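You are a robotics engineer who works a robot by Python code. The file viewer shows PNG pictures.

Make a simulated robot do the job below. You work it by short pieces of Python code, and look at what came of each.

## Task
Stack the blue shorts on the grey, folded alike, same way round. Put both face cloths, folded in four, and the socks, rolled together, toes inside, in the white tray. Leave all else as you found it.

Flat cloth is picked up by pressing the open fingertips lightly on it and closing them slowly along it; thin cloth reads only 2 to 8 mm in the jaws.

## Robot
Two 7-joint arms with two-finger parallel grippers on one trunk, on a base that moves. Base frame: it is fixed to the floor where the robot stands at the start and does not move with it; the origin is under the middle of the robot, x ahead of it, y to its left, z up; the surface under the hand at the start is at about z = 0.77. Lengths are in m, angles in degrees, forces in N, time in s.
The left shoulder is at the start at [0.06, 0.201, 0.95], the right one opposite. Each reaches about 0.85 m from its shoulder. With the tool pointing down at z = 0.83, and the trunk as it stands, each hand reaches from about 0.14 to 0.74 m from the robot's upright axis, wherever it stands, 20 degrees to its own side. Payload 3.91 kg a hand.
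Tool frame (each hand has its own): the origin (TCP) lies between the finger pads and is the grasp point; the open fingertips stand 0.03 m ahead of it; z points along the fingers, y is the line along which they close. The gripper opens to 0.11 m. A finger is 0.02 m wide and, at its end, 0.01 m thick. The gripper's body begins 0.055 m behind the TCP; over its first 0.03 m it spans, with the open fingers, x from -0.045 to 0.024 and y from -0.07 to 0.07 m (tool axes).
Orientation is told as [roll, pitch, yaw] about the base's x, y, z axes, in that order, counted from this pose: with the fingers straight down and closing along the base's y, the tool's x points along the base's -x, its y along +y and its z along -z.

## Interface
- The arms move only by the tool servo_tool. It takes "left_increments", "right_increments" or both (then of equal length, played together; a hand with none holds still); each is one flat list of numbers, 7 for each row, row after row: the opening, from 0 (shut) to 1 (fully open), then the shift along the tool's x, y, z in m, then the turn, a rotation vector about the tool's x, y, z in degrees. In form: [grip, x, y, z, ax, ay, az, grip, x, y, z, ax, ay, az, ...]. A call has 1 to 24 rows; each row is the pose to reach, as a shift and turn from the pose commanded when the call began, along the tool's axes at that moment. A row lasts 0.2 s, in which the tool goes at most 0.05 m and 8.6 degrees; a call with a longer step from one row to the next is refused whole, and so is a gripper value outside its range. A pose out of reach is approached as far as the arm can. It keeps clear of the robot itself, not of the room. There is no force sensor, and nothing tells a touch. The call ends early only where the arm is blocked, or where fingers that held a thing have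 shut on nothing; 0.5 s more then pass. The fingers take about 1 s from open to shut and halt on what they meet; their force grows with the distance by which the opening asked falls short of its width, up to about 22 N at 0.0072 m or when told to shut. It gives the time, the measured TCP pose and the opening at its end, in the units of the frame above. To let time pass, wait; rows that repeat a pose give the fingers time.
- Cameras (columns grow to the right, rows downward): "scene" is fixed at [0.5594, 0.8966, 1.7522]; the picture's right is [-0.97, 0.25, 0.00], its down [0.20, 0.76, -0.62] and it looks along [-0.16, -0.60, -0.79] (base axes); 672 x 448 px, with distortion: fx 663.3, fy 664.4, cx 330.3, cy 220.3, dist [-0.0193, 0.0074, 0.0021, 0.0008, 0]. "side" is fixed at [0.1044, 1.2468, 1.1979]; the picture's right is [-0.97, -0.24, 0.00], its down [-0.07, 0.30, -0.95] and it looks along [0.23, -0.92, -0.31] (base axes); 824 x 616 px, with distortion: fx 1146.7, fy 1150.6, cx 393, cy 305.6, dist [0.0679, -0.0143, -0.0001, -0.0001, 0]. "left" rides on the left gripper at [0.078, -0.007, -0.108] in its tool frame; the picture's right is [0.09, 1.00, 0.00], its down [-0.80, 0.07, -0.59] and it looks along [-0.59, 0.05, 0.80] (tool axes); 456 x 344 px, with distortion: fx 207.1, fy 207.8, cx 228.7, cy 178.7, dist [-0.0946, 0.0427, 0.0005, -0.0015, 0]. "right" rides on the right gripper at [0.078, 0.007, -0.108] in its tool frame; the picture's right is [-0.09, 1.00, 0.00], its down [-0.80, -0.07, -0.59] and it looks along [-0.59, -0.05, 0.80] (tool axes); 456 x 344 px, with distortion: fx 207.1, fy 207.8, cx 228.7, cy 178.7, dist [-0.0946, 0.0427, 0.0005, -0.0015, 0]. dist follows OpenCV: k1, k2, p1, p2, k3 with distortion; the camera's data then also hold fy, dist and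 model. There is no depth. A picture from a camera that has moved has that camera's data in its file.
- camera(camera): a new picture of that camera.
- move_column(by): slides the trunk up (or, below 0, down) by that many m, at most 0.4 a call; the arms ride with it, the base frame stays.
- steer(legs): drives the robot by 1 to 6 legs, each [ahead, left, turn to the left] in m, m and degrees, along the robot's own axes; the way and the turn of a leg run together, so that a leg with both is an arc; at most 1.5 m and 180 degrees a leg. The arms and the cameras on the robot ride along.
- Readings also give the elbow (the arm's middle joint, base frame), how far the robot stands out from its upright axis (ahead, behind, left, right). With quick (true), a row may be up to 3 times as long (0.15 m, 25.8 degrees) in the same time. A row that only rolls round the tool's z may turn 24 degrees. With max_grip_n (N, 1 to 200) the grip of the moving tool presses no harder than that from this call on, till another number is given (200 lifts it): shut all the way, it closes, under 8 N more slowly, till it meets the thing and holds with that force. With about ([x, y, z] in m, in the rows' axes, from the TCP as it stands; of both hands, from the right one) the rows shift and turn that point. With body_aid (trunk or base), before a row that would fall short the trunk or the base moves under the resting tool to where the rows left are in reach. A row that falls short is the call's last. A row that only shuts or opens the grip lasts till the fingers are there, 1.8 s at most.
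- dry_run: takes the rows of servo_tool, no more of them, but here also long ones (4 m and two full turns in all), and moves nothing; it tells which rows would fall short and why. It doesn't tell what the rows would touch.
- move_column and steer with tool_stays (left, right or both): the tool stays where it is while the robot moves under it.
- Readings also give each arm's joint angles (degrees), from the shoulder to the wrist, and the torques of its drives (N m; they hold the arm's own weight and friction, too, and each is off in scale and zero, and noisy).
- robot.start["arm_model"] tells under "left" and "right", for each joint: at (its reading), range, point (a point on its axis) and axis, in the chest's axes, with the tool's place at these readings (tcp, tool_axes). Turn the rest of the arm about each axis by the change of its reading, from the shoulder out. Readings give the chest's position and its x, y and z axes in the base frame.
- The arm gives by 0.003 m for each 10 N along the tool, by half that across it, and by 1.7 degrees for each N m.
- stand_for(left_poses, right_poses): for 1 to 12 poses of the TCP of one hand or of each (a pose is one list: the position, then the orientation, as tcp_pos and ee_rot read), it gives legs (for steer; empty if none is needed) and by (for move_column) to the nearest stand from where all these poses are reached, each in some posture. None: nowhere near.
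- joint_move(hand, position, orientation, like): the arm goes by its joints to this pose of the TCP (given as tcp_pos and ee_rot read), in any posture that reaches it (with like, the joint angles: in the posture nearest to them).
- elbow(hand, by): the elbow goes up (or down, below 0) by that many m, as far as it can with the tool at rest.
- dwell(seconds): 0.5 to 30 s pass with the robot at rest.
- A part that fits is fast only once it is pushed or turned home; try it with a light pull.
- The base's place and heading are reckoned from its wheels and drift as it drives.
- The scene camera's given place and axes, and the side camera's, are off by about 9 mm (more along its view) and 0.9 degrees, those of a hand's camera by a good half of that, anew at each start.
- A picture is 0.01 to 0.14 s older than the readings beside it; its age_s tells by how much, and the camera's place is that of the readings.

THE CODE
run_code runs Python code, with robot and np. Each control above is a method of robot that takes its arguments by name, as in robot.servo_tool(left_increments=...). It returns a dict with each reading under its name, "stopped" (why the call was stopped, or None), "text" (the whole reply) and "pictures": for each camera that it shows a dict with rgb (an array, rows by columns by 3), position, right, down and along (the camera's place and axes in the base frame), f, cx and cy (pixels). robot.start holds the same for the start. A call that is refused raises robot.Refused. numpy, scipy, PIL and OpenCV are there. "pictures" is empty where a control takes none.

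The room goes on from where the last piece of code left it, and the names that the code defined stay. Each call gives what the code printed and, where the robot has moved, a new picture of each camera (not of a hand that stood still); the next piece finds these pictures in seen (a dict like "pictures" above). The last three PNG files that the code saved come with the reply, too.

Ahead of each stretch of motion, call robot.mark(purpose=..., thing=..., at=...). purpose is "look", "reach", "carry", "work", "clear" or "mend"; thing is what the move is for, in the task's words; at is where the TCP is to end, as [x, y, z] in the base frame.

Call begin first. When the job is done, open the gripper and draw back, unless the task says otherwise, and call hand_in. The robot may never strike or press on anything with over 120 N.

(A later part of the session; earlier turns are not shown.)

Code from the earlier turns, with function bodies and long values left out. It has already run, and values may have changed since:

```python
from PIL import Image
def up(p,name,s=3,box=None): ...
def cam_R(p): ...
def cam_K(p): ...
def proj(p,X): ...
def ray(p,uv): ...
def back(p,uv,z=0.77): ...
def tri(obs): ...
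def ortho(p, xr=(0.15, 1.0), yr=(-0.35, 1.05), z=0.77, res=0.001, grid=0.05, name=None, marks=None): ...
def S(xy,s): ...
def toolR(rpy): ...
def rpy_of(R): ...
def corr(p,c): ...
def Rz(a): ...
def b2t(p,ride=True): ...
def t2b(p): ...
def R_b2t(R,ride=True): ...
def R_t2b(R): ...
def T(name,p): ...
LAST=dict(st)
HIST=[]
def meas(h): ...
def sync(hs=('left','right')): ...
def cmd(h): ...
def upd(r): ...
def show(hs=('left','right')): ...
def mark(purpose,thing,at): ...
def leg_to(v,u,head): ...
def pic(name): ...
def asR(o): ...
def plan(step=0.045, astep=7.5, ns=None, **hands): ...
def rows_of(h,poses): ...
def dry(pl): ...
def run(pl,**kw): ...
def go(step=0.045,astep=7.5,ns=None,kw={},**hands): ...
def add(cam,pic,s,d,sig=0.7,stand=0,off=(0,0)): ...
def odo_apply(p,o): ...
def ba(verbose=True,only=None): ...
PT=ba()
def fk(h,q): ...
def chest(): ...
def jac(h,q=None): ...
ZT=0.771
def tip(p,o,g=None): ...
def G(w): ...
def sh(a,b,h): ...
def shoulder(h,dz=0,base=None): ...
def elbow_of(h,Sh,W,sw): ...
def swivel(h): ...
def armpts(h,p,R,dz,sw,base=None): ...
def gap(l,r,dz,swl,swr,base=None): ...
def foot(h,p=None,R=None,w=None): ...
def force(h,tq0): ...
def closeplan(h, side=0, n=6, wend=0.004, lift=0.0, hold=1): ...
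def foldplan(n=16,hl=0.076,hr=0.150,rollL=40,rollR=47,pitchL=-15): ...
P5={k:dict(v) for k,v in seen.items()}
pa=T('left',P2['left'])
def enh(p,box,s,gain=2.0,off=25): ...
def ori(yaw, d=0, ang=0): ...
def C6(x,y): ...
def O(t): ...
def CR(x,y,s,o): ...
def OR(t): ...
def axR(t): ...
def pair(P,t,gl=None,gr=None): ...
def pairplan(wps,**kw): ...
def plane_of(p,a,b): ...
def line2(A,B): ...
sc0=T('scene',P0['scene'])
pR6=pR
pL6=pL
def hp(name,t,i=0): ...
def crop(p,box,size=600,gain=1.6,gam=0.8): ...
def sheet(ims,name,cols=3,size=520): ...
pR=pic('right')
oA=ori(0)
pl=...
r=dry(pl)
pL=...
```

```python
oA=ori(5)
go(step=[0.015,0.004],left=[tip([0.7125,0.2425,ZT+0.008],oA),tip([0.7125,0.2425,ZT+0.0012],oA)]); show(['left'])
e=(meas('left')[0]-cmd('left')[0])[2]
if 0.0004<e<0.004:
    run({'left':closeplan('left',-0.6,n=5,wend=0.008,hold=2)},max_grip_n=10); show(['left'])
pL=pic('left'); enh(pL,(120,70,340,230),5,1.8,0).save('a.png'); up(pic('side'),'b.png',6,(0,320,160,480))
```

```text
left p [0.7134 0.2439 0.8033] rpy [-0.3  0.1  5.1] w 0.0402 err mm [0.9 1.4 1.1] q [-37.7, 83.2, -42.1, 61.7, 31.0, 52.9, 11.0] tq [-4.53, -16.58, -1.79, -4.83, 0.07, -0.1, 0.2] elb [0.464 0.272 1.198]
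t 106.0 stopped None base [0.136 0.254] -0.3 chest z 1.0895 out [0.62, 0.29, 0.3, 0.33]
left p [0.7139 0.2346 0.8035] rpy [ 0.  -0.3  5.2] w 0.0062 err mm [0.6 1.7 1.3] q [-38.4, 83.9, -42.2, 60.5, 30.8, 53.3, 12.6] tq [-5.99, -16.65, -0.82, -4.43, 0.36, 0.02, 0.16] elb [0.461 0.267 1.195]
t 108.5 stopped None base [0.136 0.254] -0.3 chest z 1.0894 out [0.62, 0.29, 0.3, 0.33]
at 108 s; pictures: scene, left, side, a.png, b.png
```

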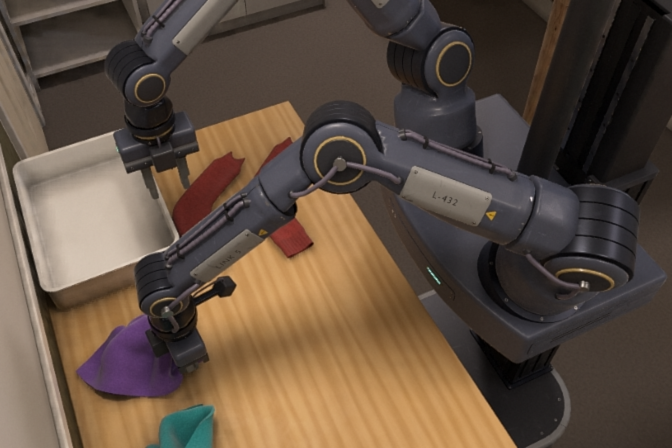

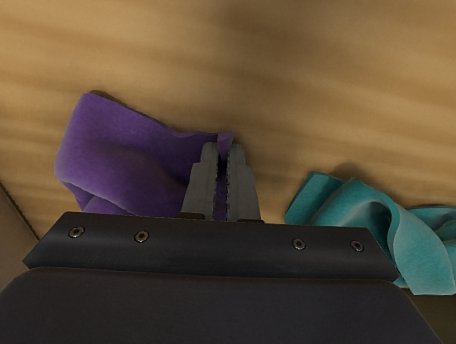

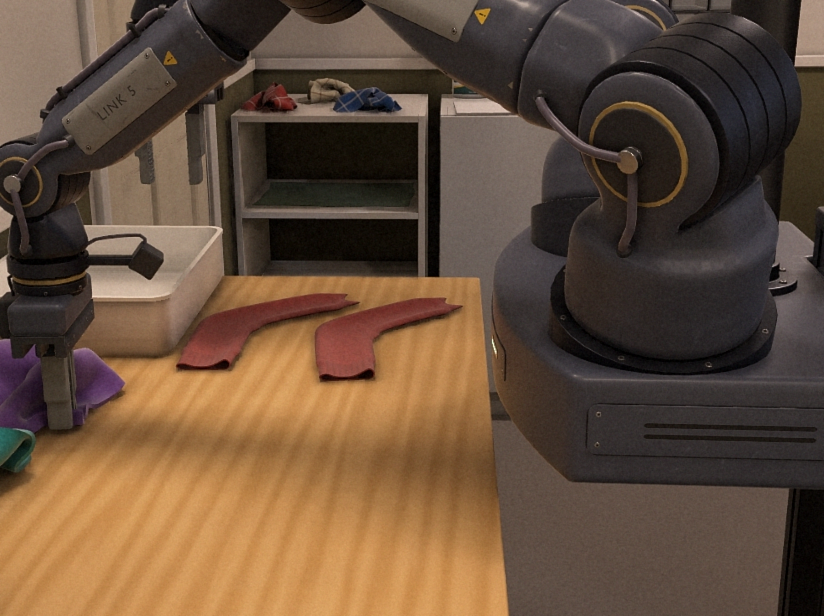

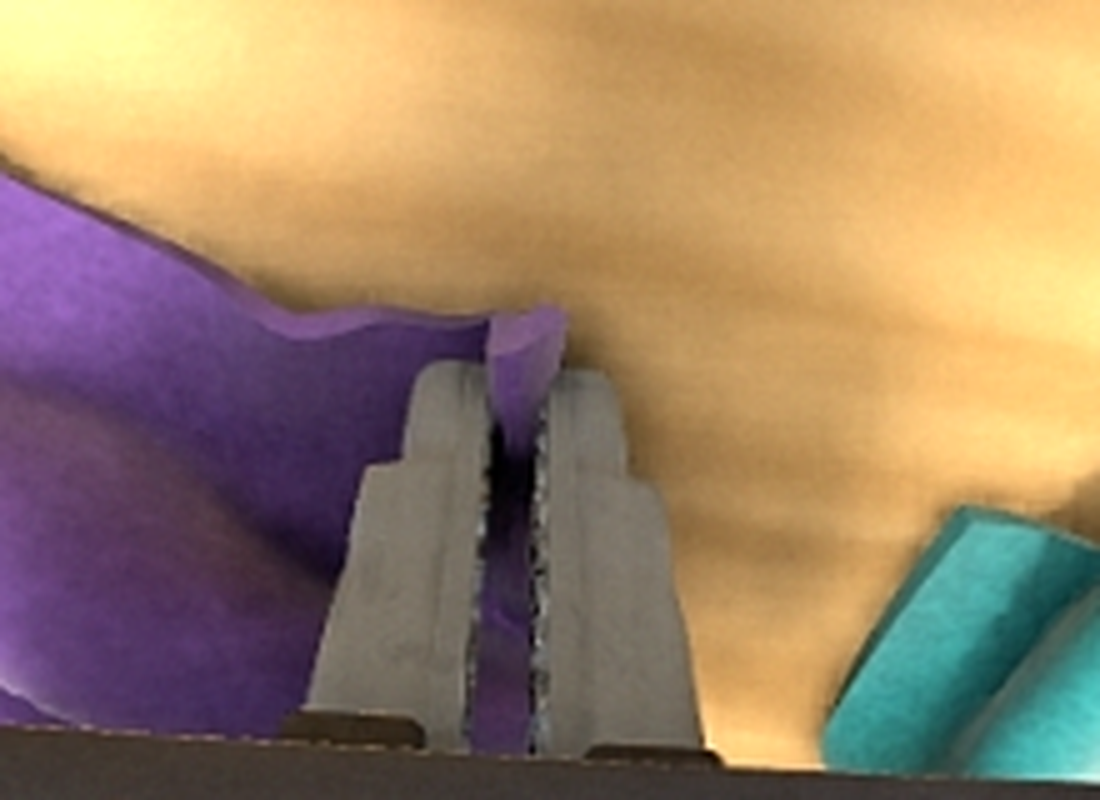

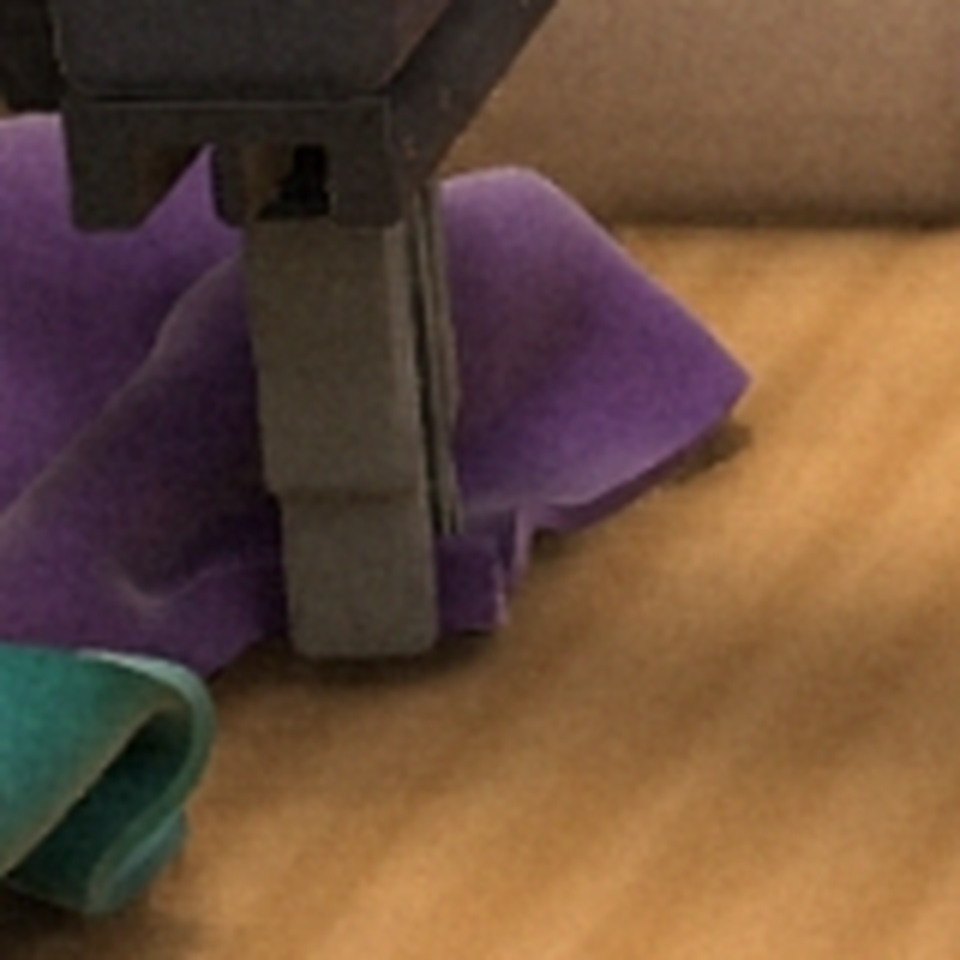

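```python
pl=plan(step=0.03,astep=8,left=[tip([0.69,0.232,ZT+0.025],ori(3)),tip([0.60,0.245,ZT+0.035],ori(-12)),tip([0.545,0.30,ZT+0.035],ori(-38)),tip([0.52,0.38,ZT+0.035],ori(-62)),tip([0.52,0.44,ZT+0.03],ori(-72))]); r=dry(pl)
def views(kw=dict(xr=(0.36,0.82),yr=(0.08,0.58),z=ZT+0.004,res=0.0006),names=('scene','right'),out='a.png',marks=None):
    ps={n:pic(n) for n in names}; Image.fromarray(np.hstack([ortho(ps[n],marks=marks,**kw) for n in names])).save(out); return ps
if 'every row' in r['text']:
    mark('work','purple face cloth',[0.52,0.44,0.83]); run(pl); show(['left'])
    V=views(); pL=pic('left'); up(pL,'b.png',3); pD=pic('side'); up(pD,'c.png',3,(0,300,400,600))
```

```text
DRY n=16: every row is in reach
left p [0.5204 0.441  0.8301] rpy [ -0.1   0.1 -72.1] w 0.0049 err mm [ 0.4  1.  -0.9] q [-20.7, 47.3, -26.9, 120.4, -2.4, 16.2, -67.7] tq [-4.57, -10.48, 0.43, -2.51, 0.14, 0.13, 0.25] elb [0.432 0.448 1.336]
t 112.7 stopped None base [0.136 0.254] -0.3 chest z 1.0902 out [0.57, 0.29, 0.29, 0.33]
at 114 s; pictures: scene, left, side, a.png, b.png, c.png
```

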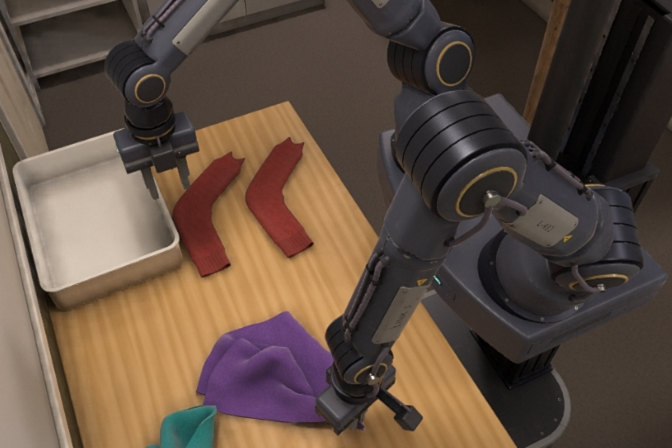

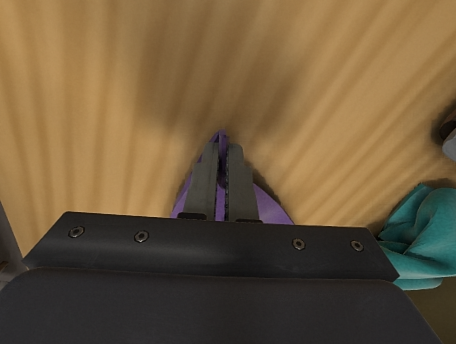

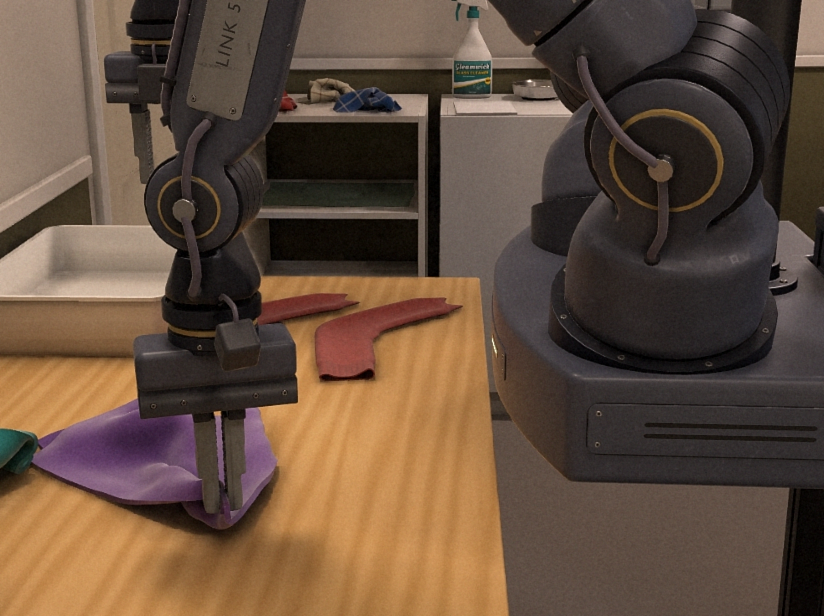

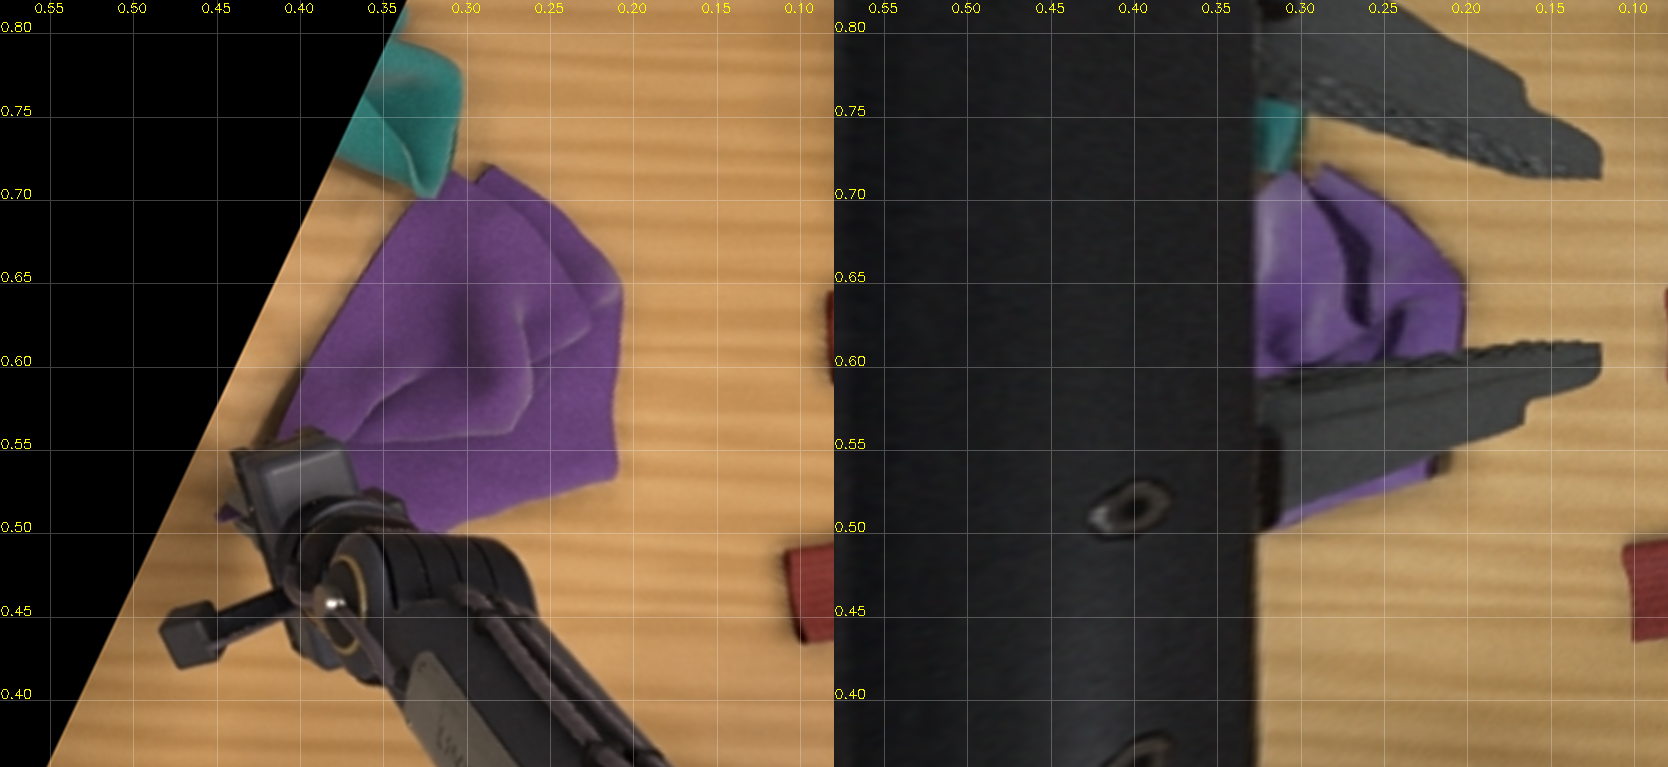

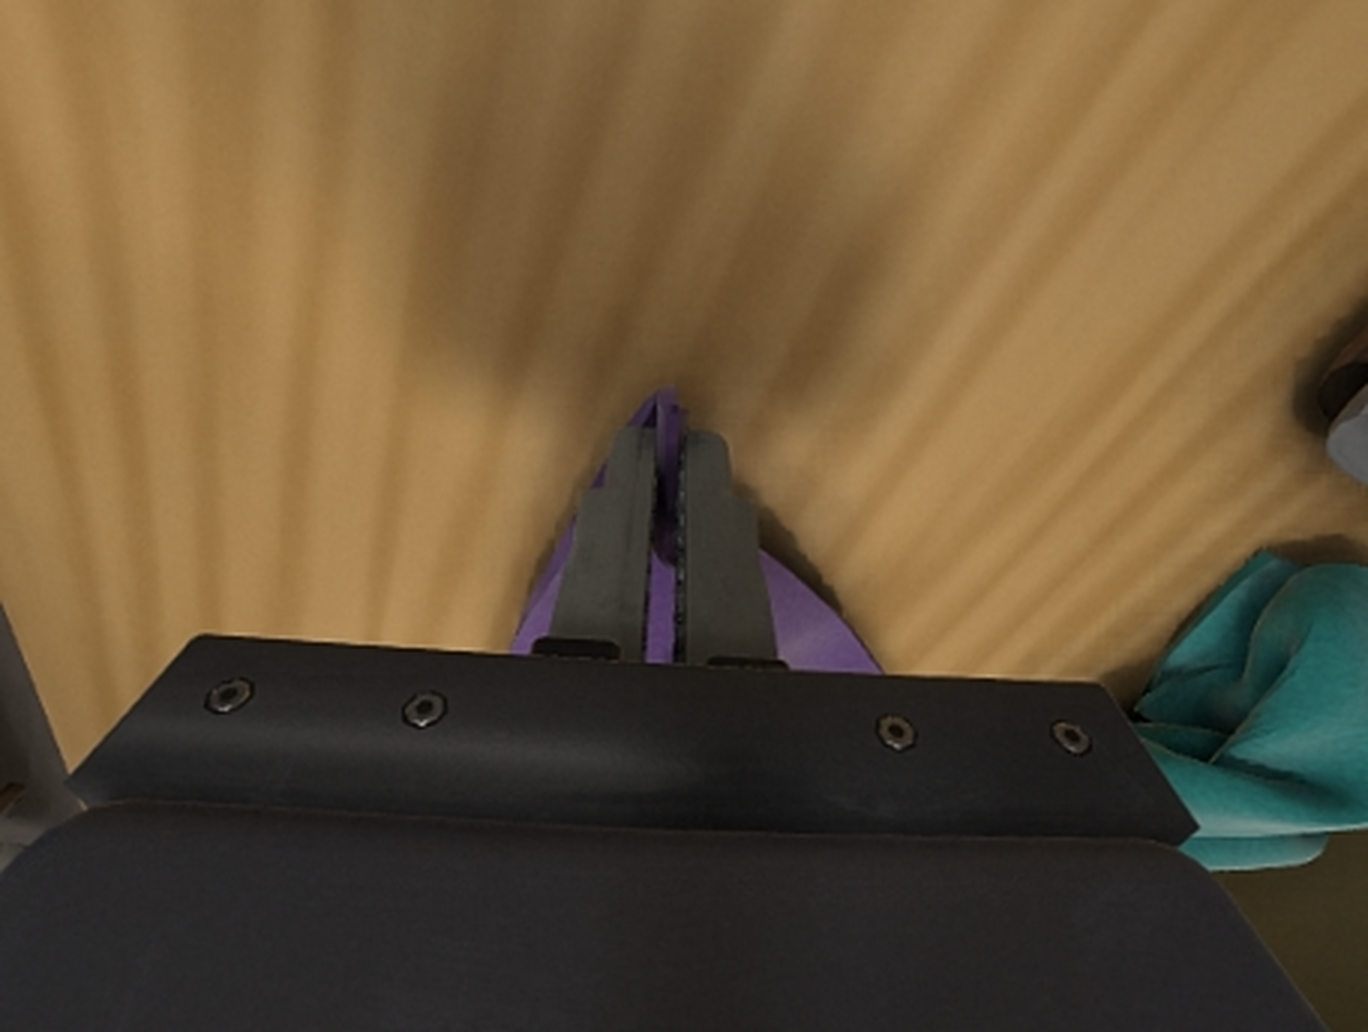

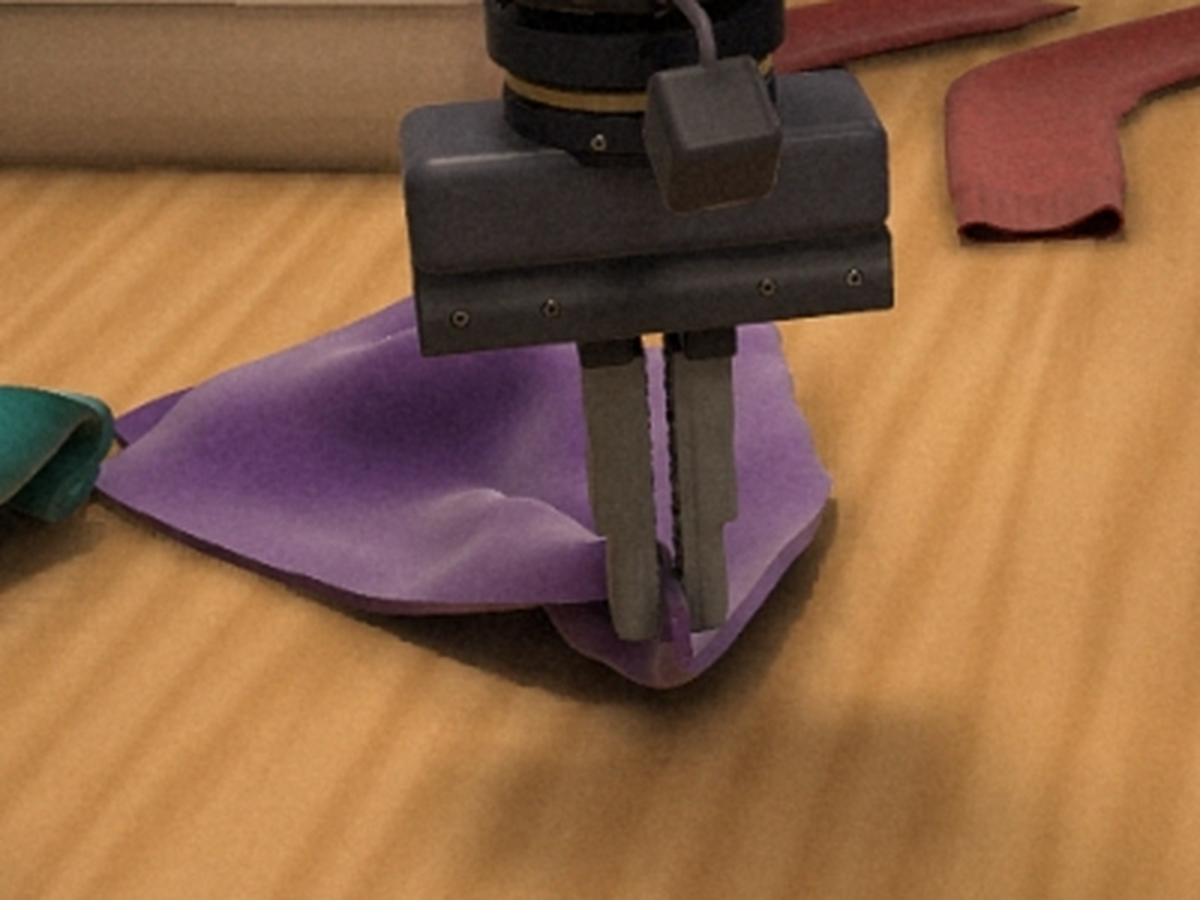

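```python
pl=plan(step=0.04,astep=8.4,left=[tip([0.452,0.478,ZT+0.03],ori(-40))],right=[tip([0.635,0.315,ZT+0.10],ori(146),G(0.04))]); r=dry(pl)
if 'every row' in r['text']:
    mark('reach','purple face cloth',[0.64,0.34,0.80]); run(pl); show()
    V=views(dict(xr=(0.50,0.76),yr=(0.20,0.48),z=ZT+0.005,res=0.0004,grid=0.02)); up(V['right'],'b.png',3); pD=pic('side'); up(pD,'c.png',3,(0,300,400,600))
```

```text
DRY n=8: every row is in reach
left p [0.4521 0.4794 0.8308] rpy [  0.    0.  -40.2] w 0.0049 err mm [ 0.1  1.4 -0.2] q [-17.9, 42.8, -31.6, 133.5, 8.4, 5.9, -54.1] tq [-3.64, -9.22, 0.52, -1.1, 0.11, 0.11, 0.27] elb [0.418 0.471 1.347]
right p [0.6351 0.3157 0.9021] rpy [0.000e+00 1.000e-01 1.459e+02] w 0.04 err mm [0.1 0.7 1.1] q [-26.7, 62.1, 6.6, 76.6, -28.5, 55.5, -96.7] tq [-5.18, -16.57, 2.72, -4.95, -0.01, 0.12, -0.01] elb [0.464 0.12  1.285]
t 116.4 stopped None base [0.136 0.254] -0.3 chest z 1.0898 out [0.58, 0.29, 0.3, 0.29]
at 116 s; pictures: scene, right, left, side, a.png, b.png, c.png
```

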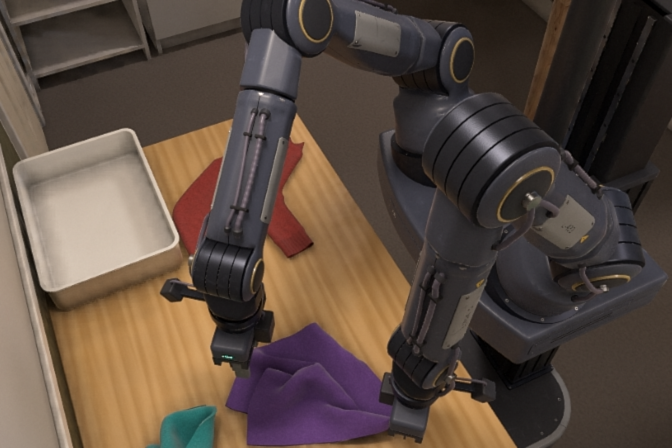

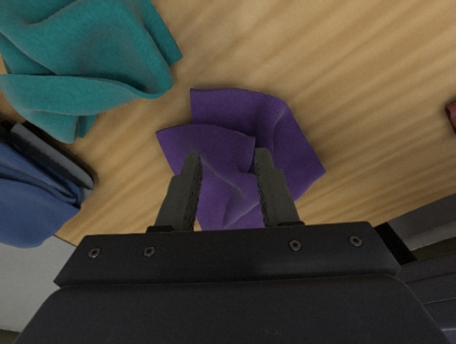

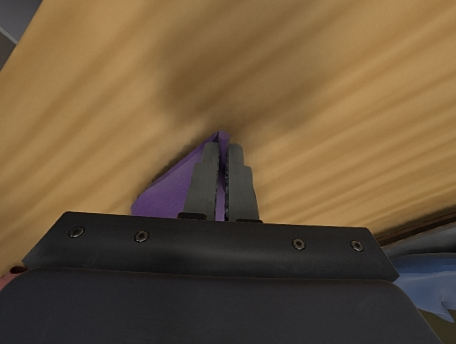

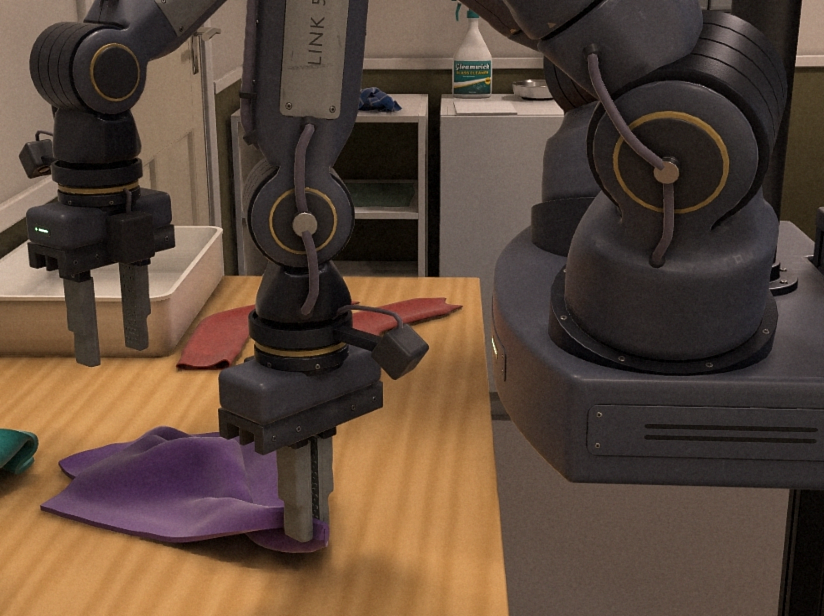

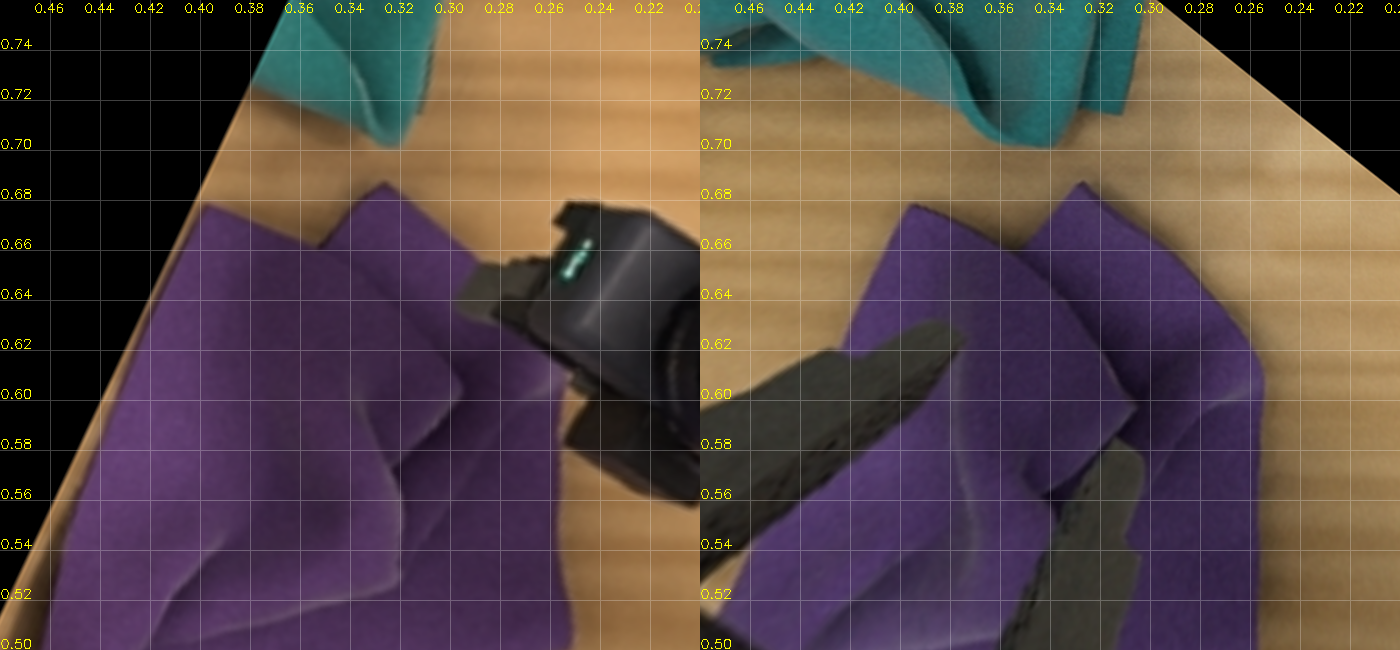

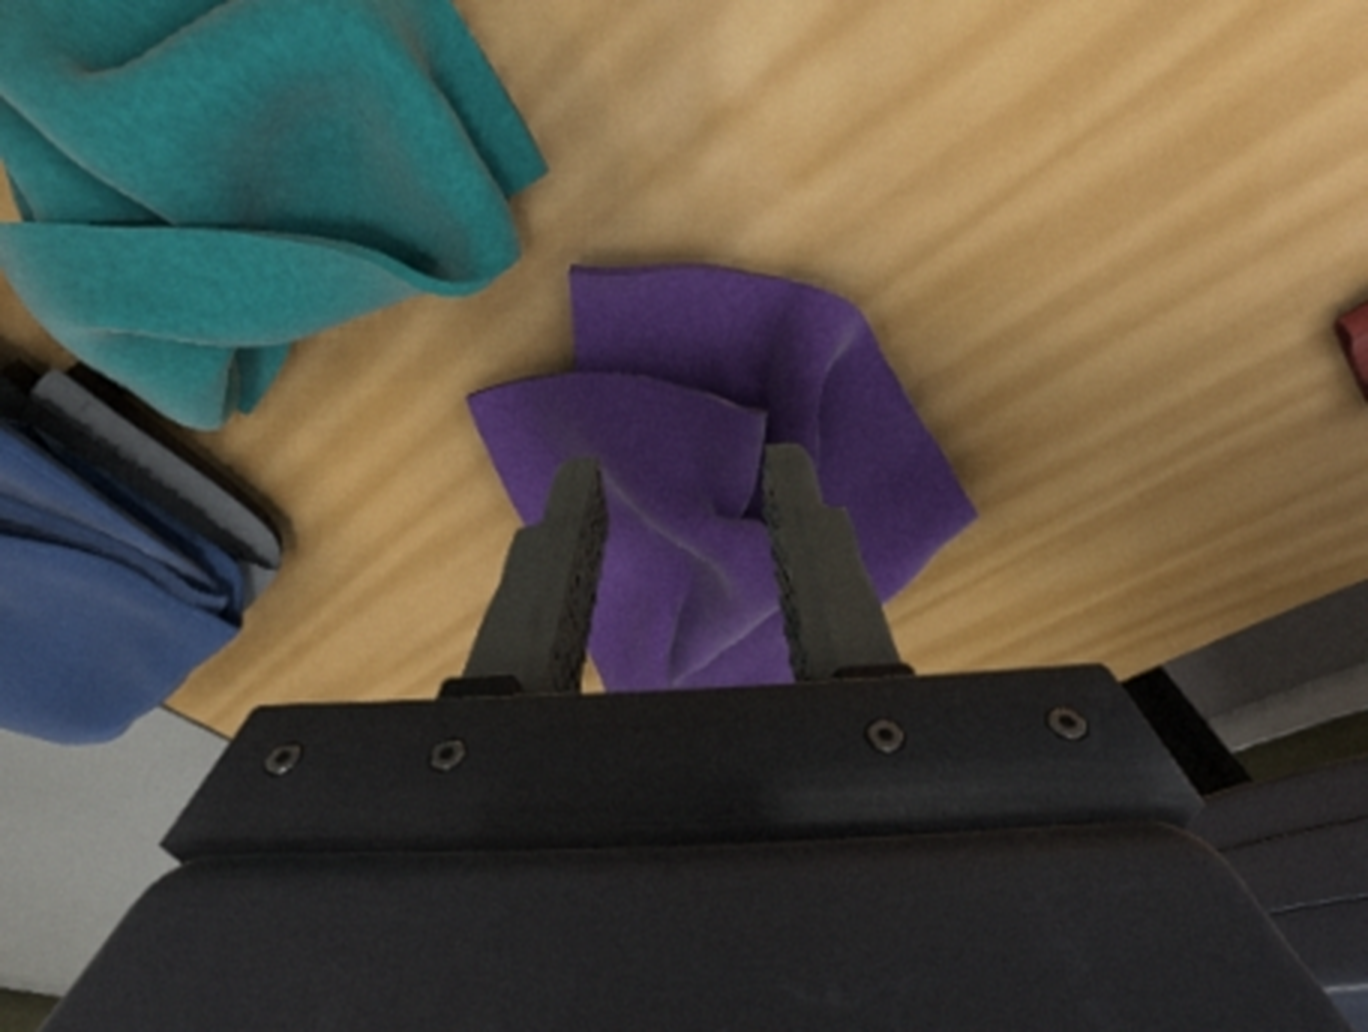

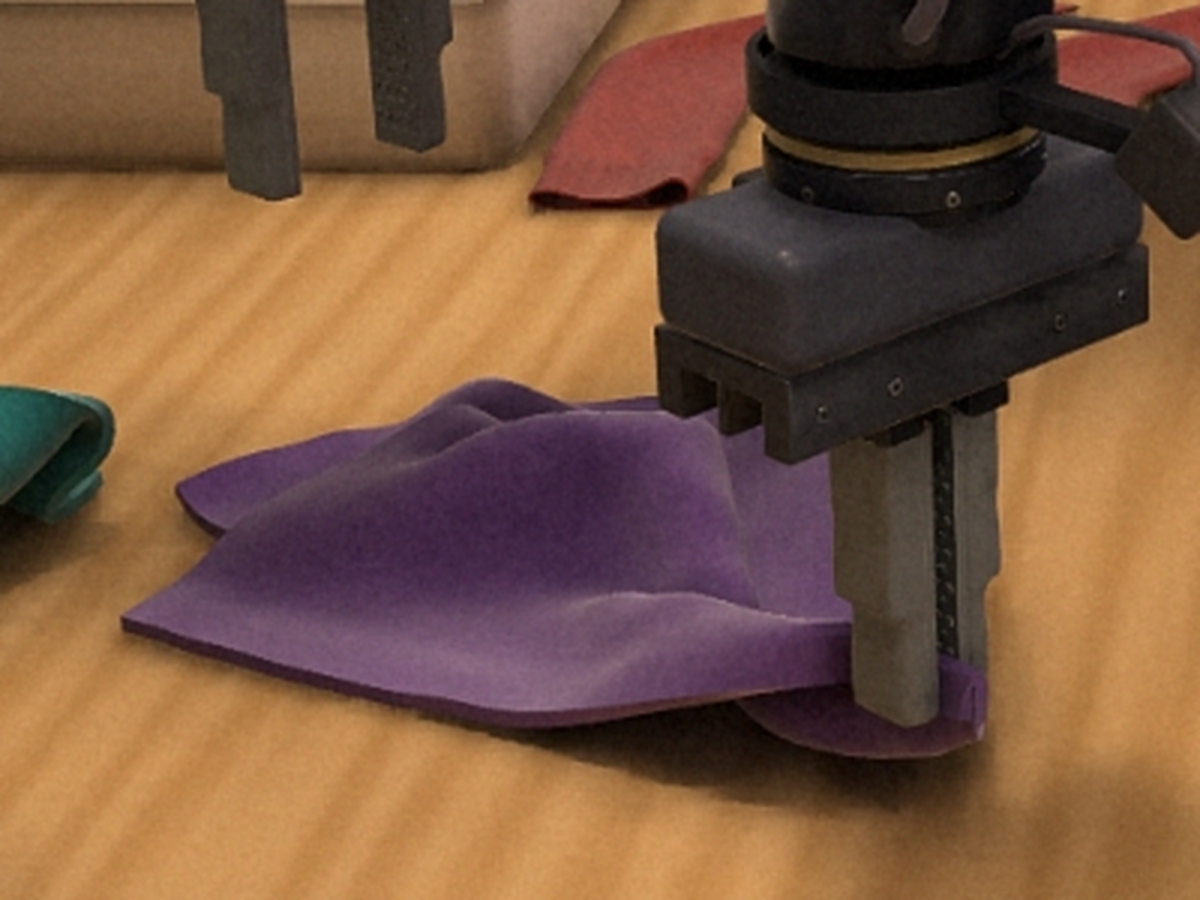

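```python
oB=ori(156); c=np.array([0.659,0.390,ZT])
pl=plan(step=[0.035,0.012,0.004],right=[tip(c+[0,0,0.03],oB,G(0.037)),tip(c+[0,0,0.008],oB),tip(c+[0,0,0.0012],oB)]); r=dry(pl)
if 'every row' in r['text']:
    run(pl); show(['right']); enh(pic('right'),(120,70,340,230),4,1.8,0).save('b.png')
    e=(meas('right')[0]-cmd('right')[0])[2]
    if 0.0004<e<0.005:
        run({'right':closeplan('right',1,n=5,wend=0.006,hold=2)},max_grip_n=10); show(['right'])
    enh(pic('right'),(120,70,340,230),4,1.8,0).save('a.png'); up(pic('side'),'c.png',4,(0,400,350,600))
```

```text
DRY n=8: every row is in reach
right p [0.6599 0.3905 0.805 ] rpy [  0.   0. 156.] w 0.0368 err mm [0.9 0.5 2.8] q [-28.7, 83.6, 8.5, 54.5, -31.1, 57.0, -105.3] tq [-4.62, -17.32, 2.24, -3.68, 0.0, 0.08, 0.04] elb [0.492 0.187 1.181]
t 118.4 stopped None base [0.136 0.254] -0.3 chest z 1.0899 out [0.62, 0.29, 0.3, 0.3]
right p [0.6534 0.3776 0.8042] rpy [  0.    0.  155.9] w 0.0055 err mm [0.7 1.7 2. ] q [-28.0, 81.4, 8.0, 59.2, -31.6, 54.5, -104.5] tq [-4.39, -16.44, 2.06, -3.33, -0.05, 0.23, -0.02] elb [0.492 0.178 1.191]
t 120.3 stopped None base [0.136 0.254] -0.3 chest z 1.0898 out [0.61, 0.29, 0.3, 0.3]
at 120 s; pictures: scene, right, side, b.png, a.png, c.png
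```

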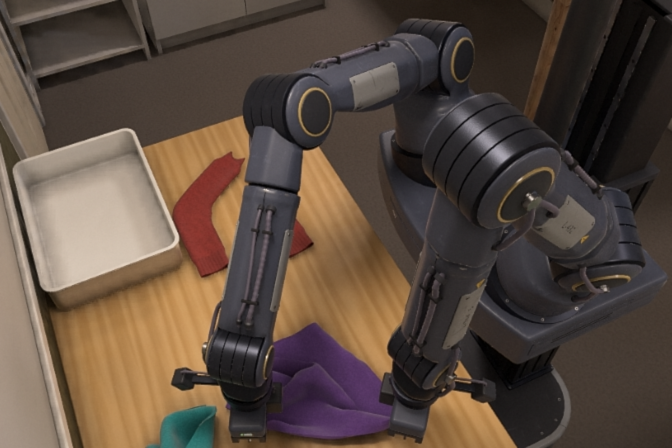

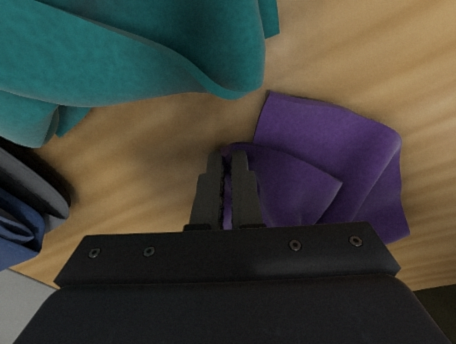

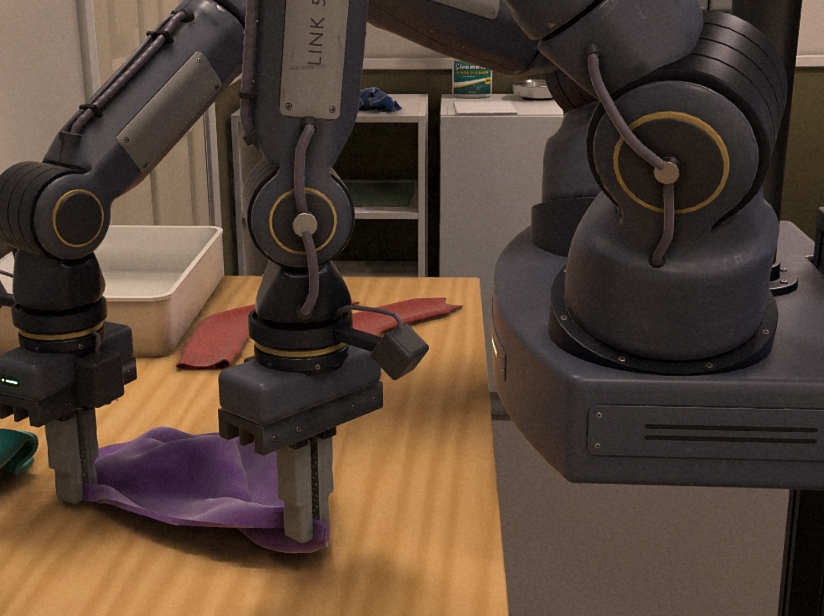

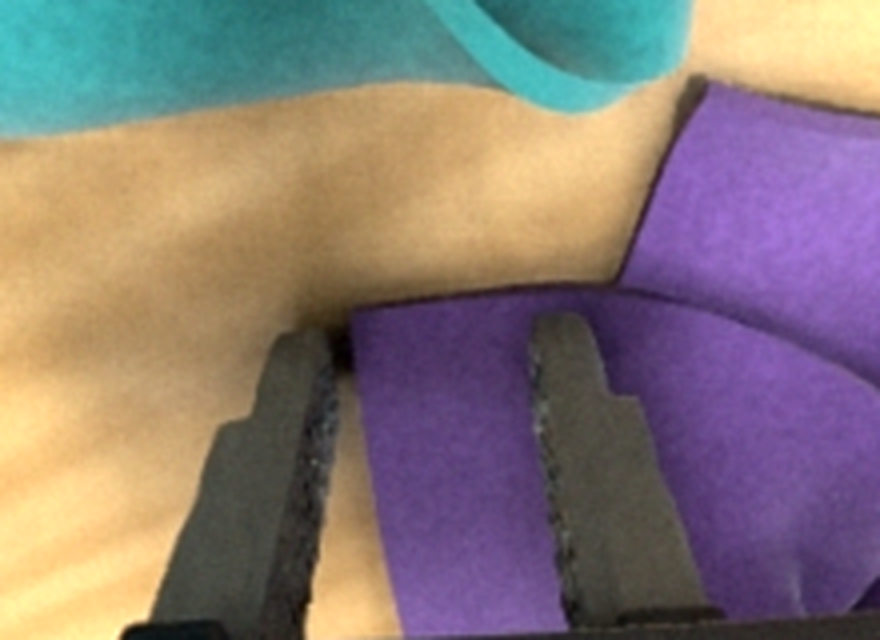

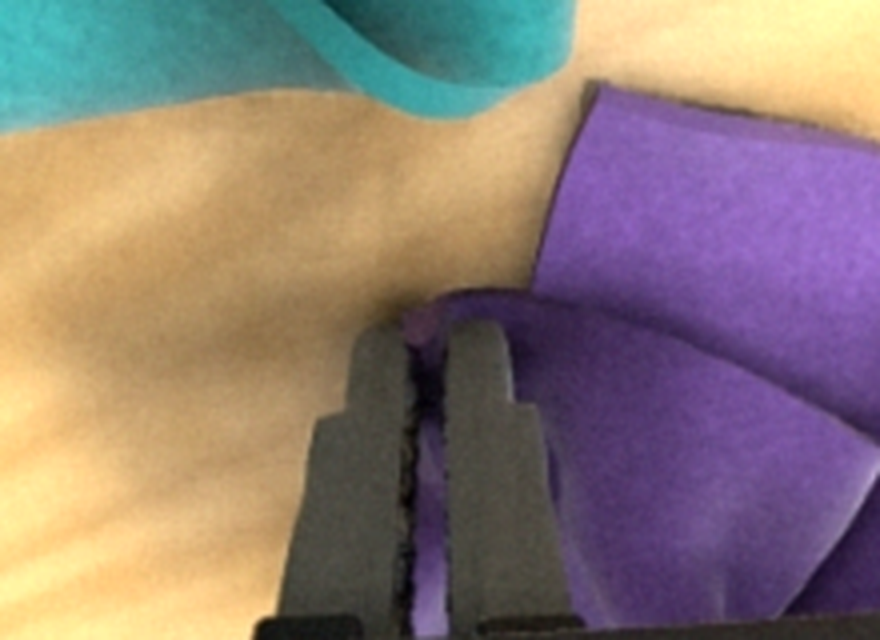

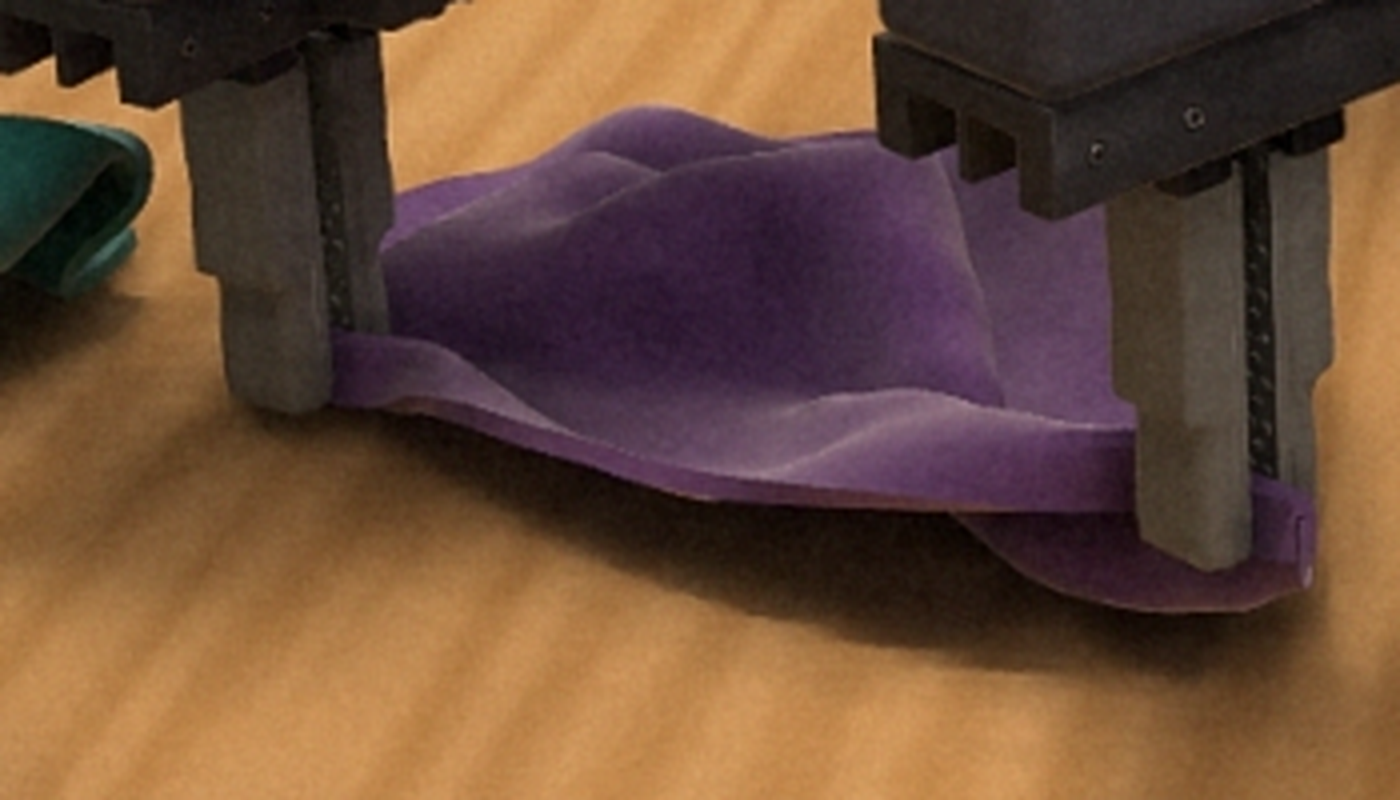

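```python
def two(c,dd,h,t=0,s=0.228,gl=None,gr=None):
    # dd: direction left tip -> right tip; t: fingers lean toward dd+90
    d=np.array([np.cos(np.radians(dd)),np.sin(np.radians(dd)),0]); c=np.array([c[0],c[1],ZT+h])
    return tip(c-d*s/2,ori(dd,dd+90,t),gl),tip(c+d*s/2,ori(dd+180,dd+90,t),gr)
def twoplan(wps,**kw):
    ws=[two(*w) for w in wps]; return plan(left=[w[0] for w in ws],right=[w[1] for w in ws],**kw)
W=[((0.553,0.42),-31,0.06,0,0.226),((0.555,0.39),-45,0.13,0,0.226),((0.555,0.355),-62,0.20,0,0.227),((0.555,0.325),-78,0.255,0,0.228),((0.55,0.31),-90,0.275,0,0.228)]
pl=twoplan(W,step=0.035,astep=8); r=dry(pl)
if 'every row' in r['text']:
    mark('work','purple face cloth',[0.55,0.31,1.075]); run(pl); show()
    pD=pic('side'); up(pD,'a.png',2.5,(0,100,450,600)); pL=pic('left'); pR=pic('right'); sheet([crop(pL,(100,0,350,250),600),crop(pR,(100,0,350,250),600)],'b.png',2,600)
```

```text
DRY n=13: every row is in reach
left p [0.5508 0.4251 1.0749] rpy [ -0.1   0.2 -89.8] w 0.0049 err mm [ 0.8  1.1 -1.1] q [-49.7, 20.1, -43.5, 104.3, -7.1, 63.9, -78.5] tq [-3.23, -5.88, 0.85, -6.75, 0.0, 0.18, 0.25] elb [0.275 0.478 1.419]
right p [0.5508 0.1966 1.0765] rpy [-0.1 -0.1 90.1] w 0.0047 err mm [0.8 0.6 0.5] q [-33.5, 25.9, -4.3, 98.1, -16.9, 66.9, -52.9] tq [-3.17, -9.33, 2.53, -5.91, -0.01, 0.14, -0.05] elb [0.32  0.022 1.404]
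t 123.5 stopped None base [0.136 0.254] -0.3 chest z 1.09 out [0.47, 0.29, 0.3, 0.3]
at 124 s; pictures: scene, right, left, side, a.png, b.png
```

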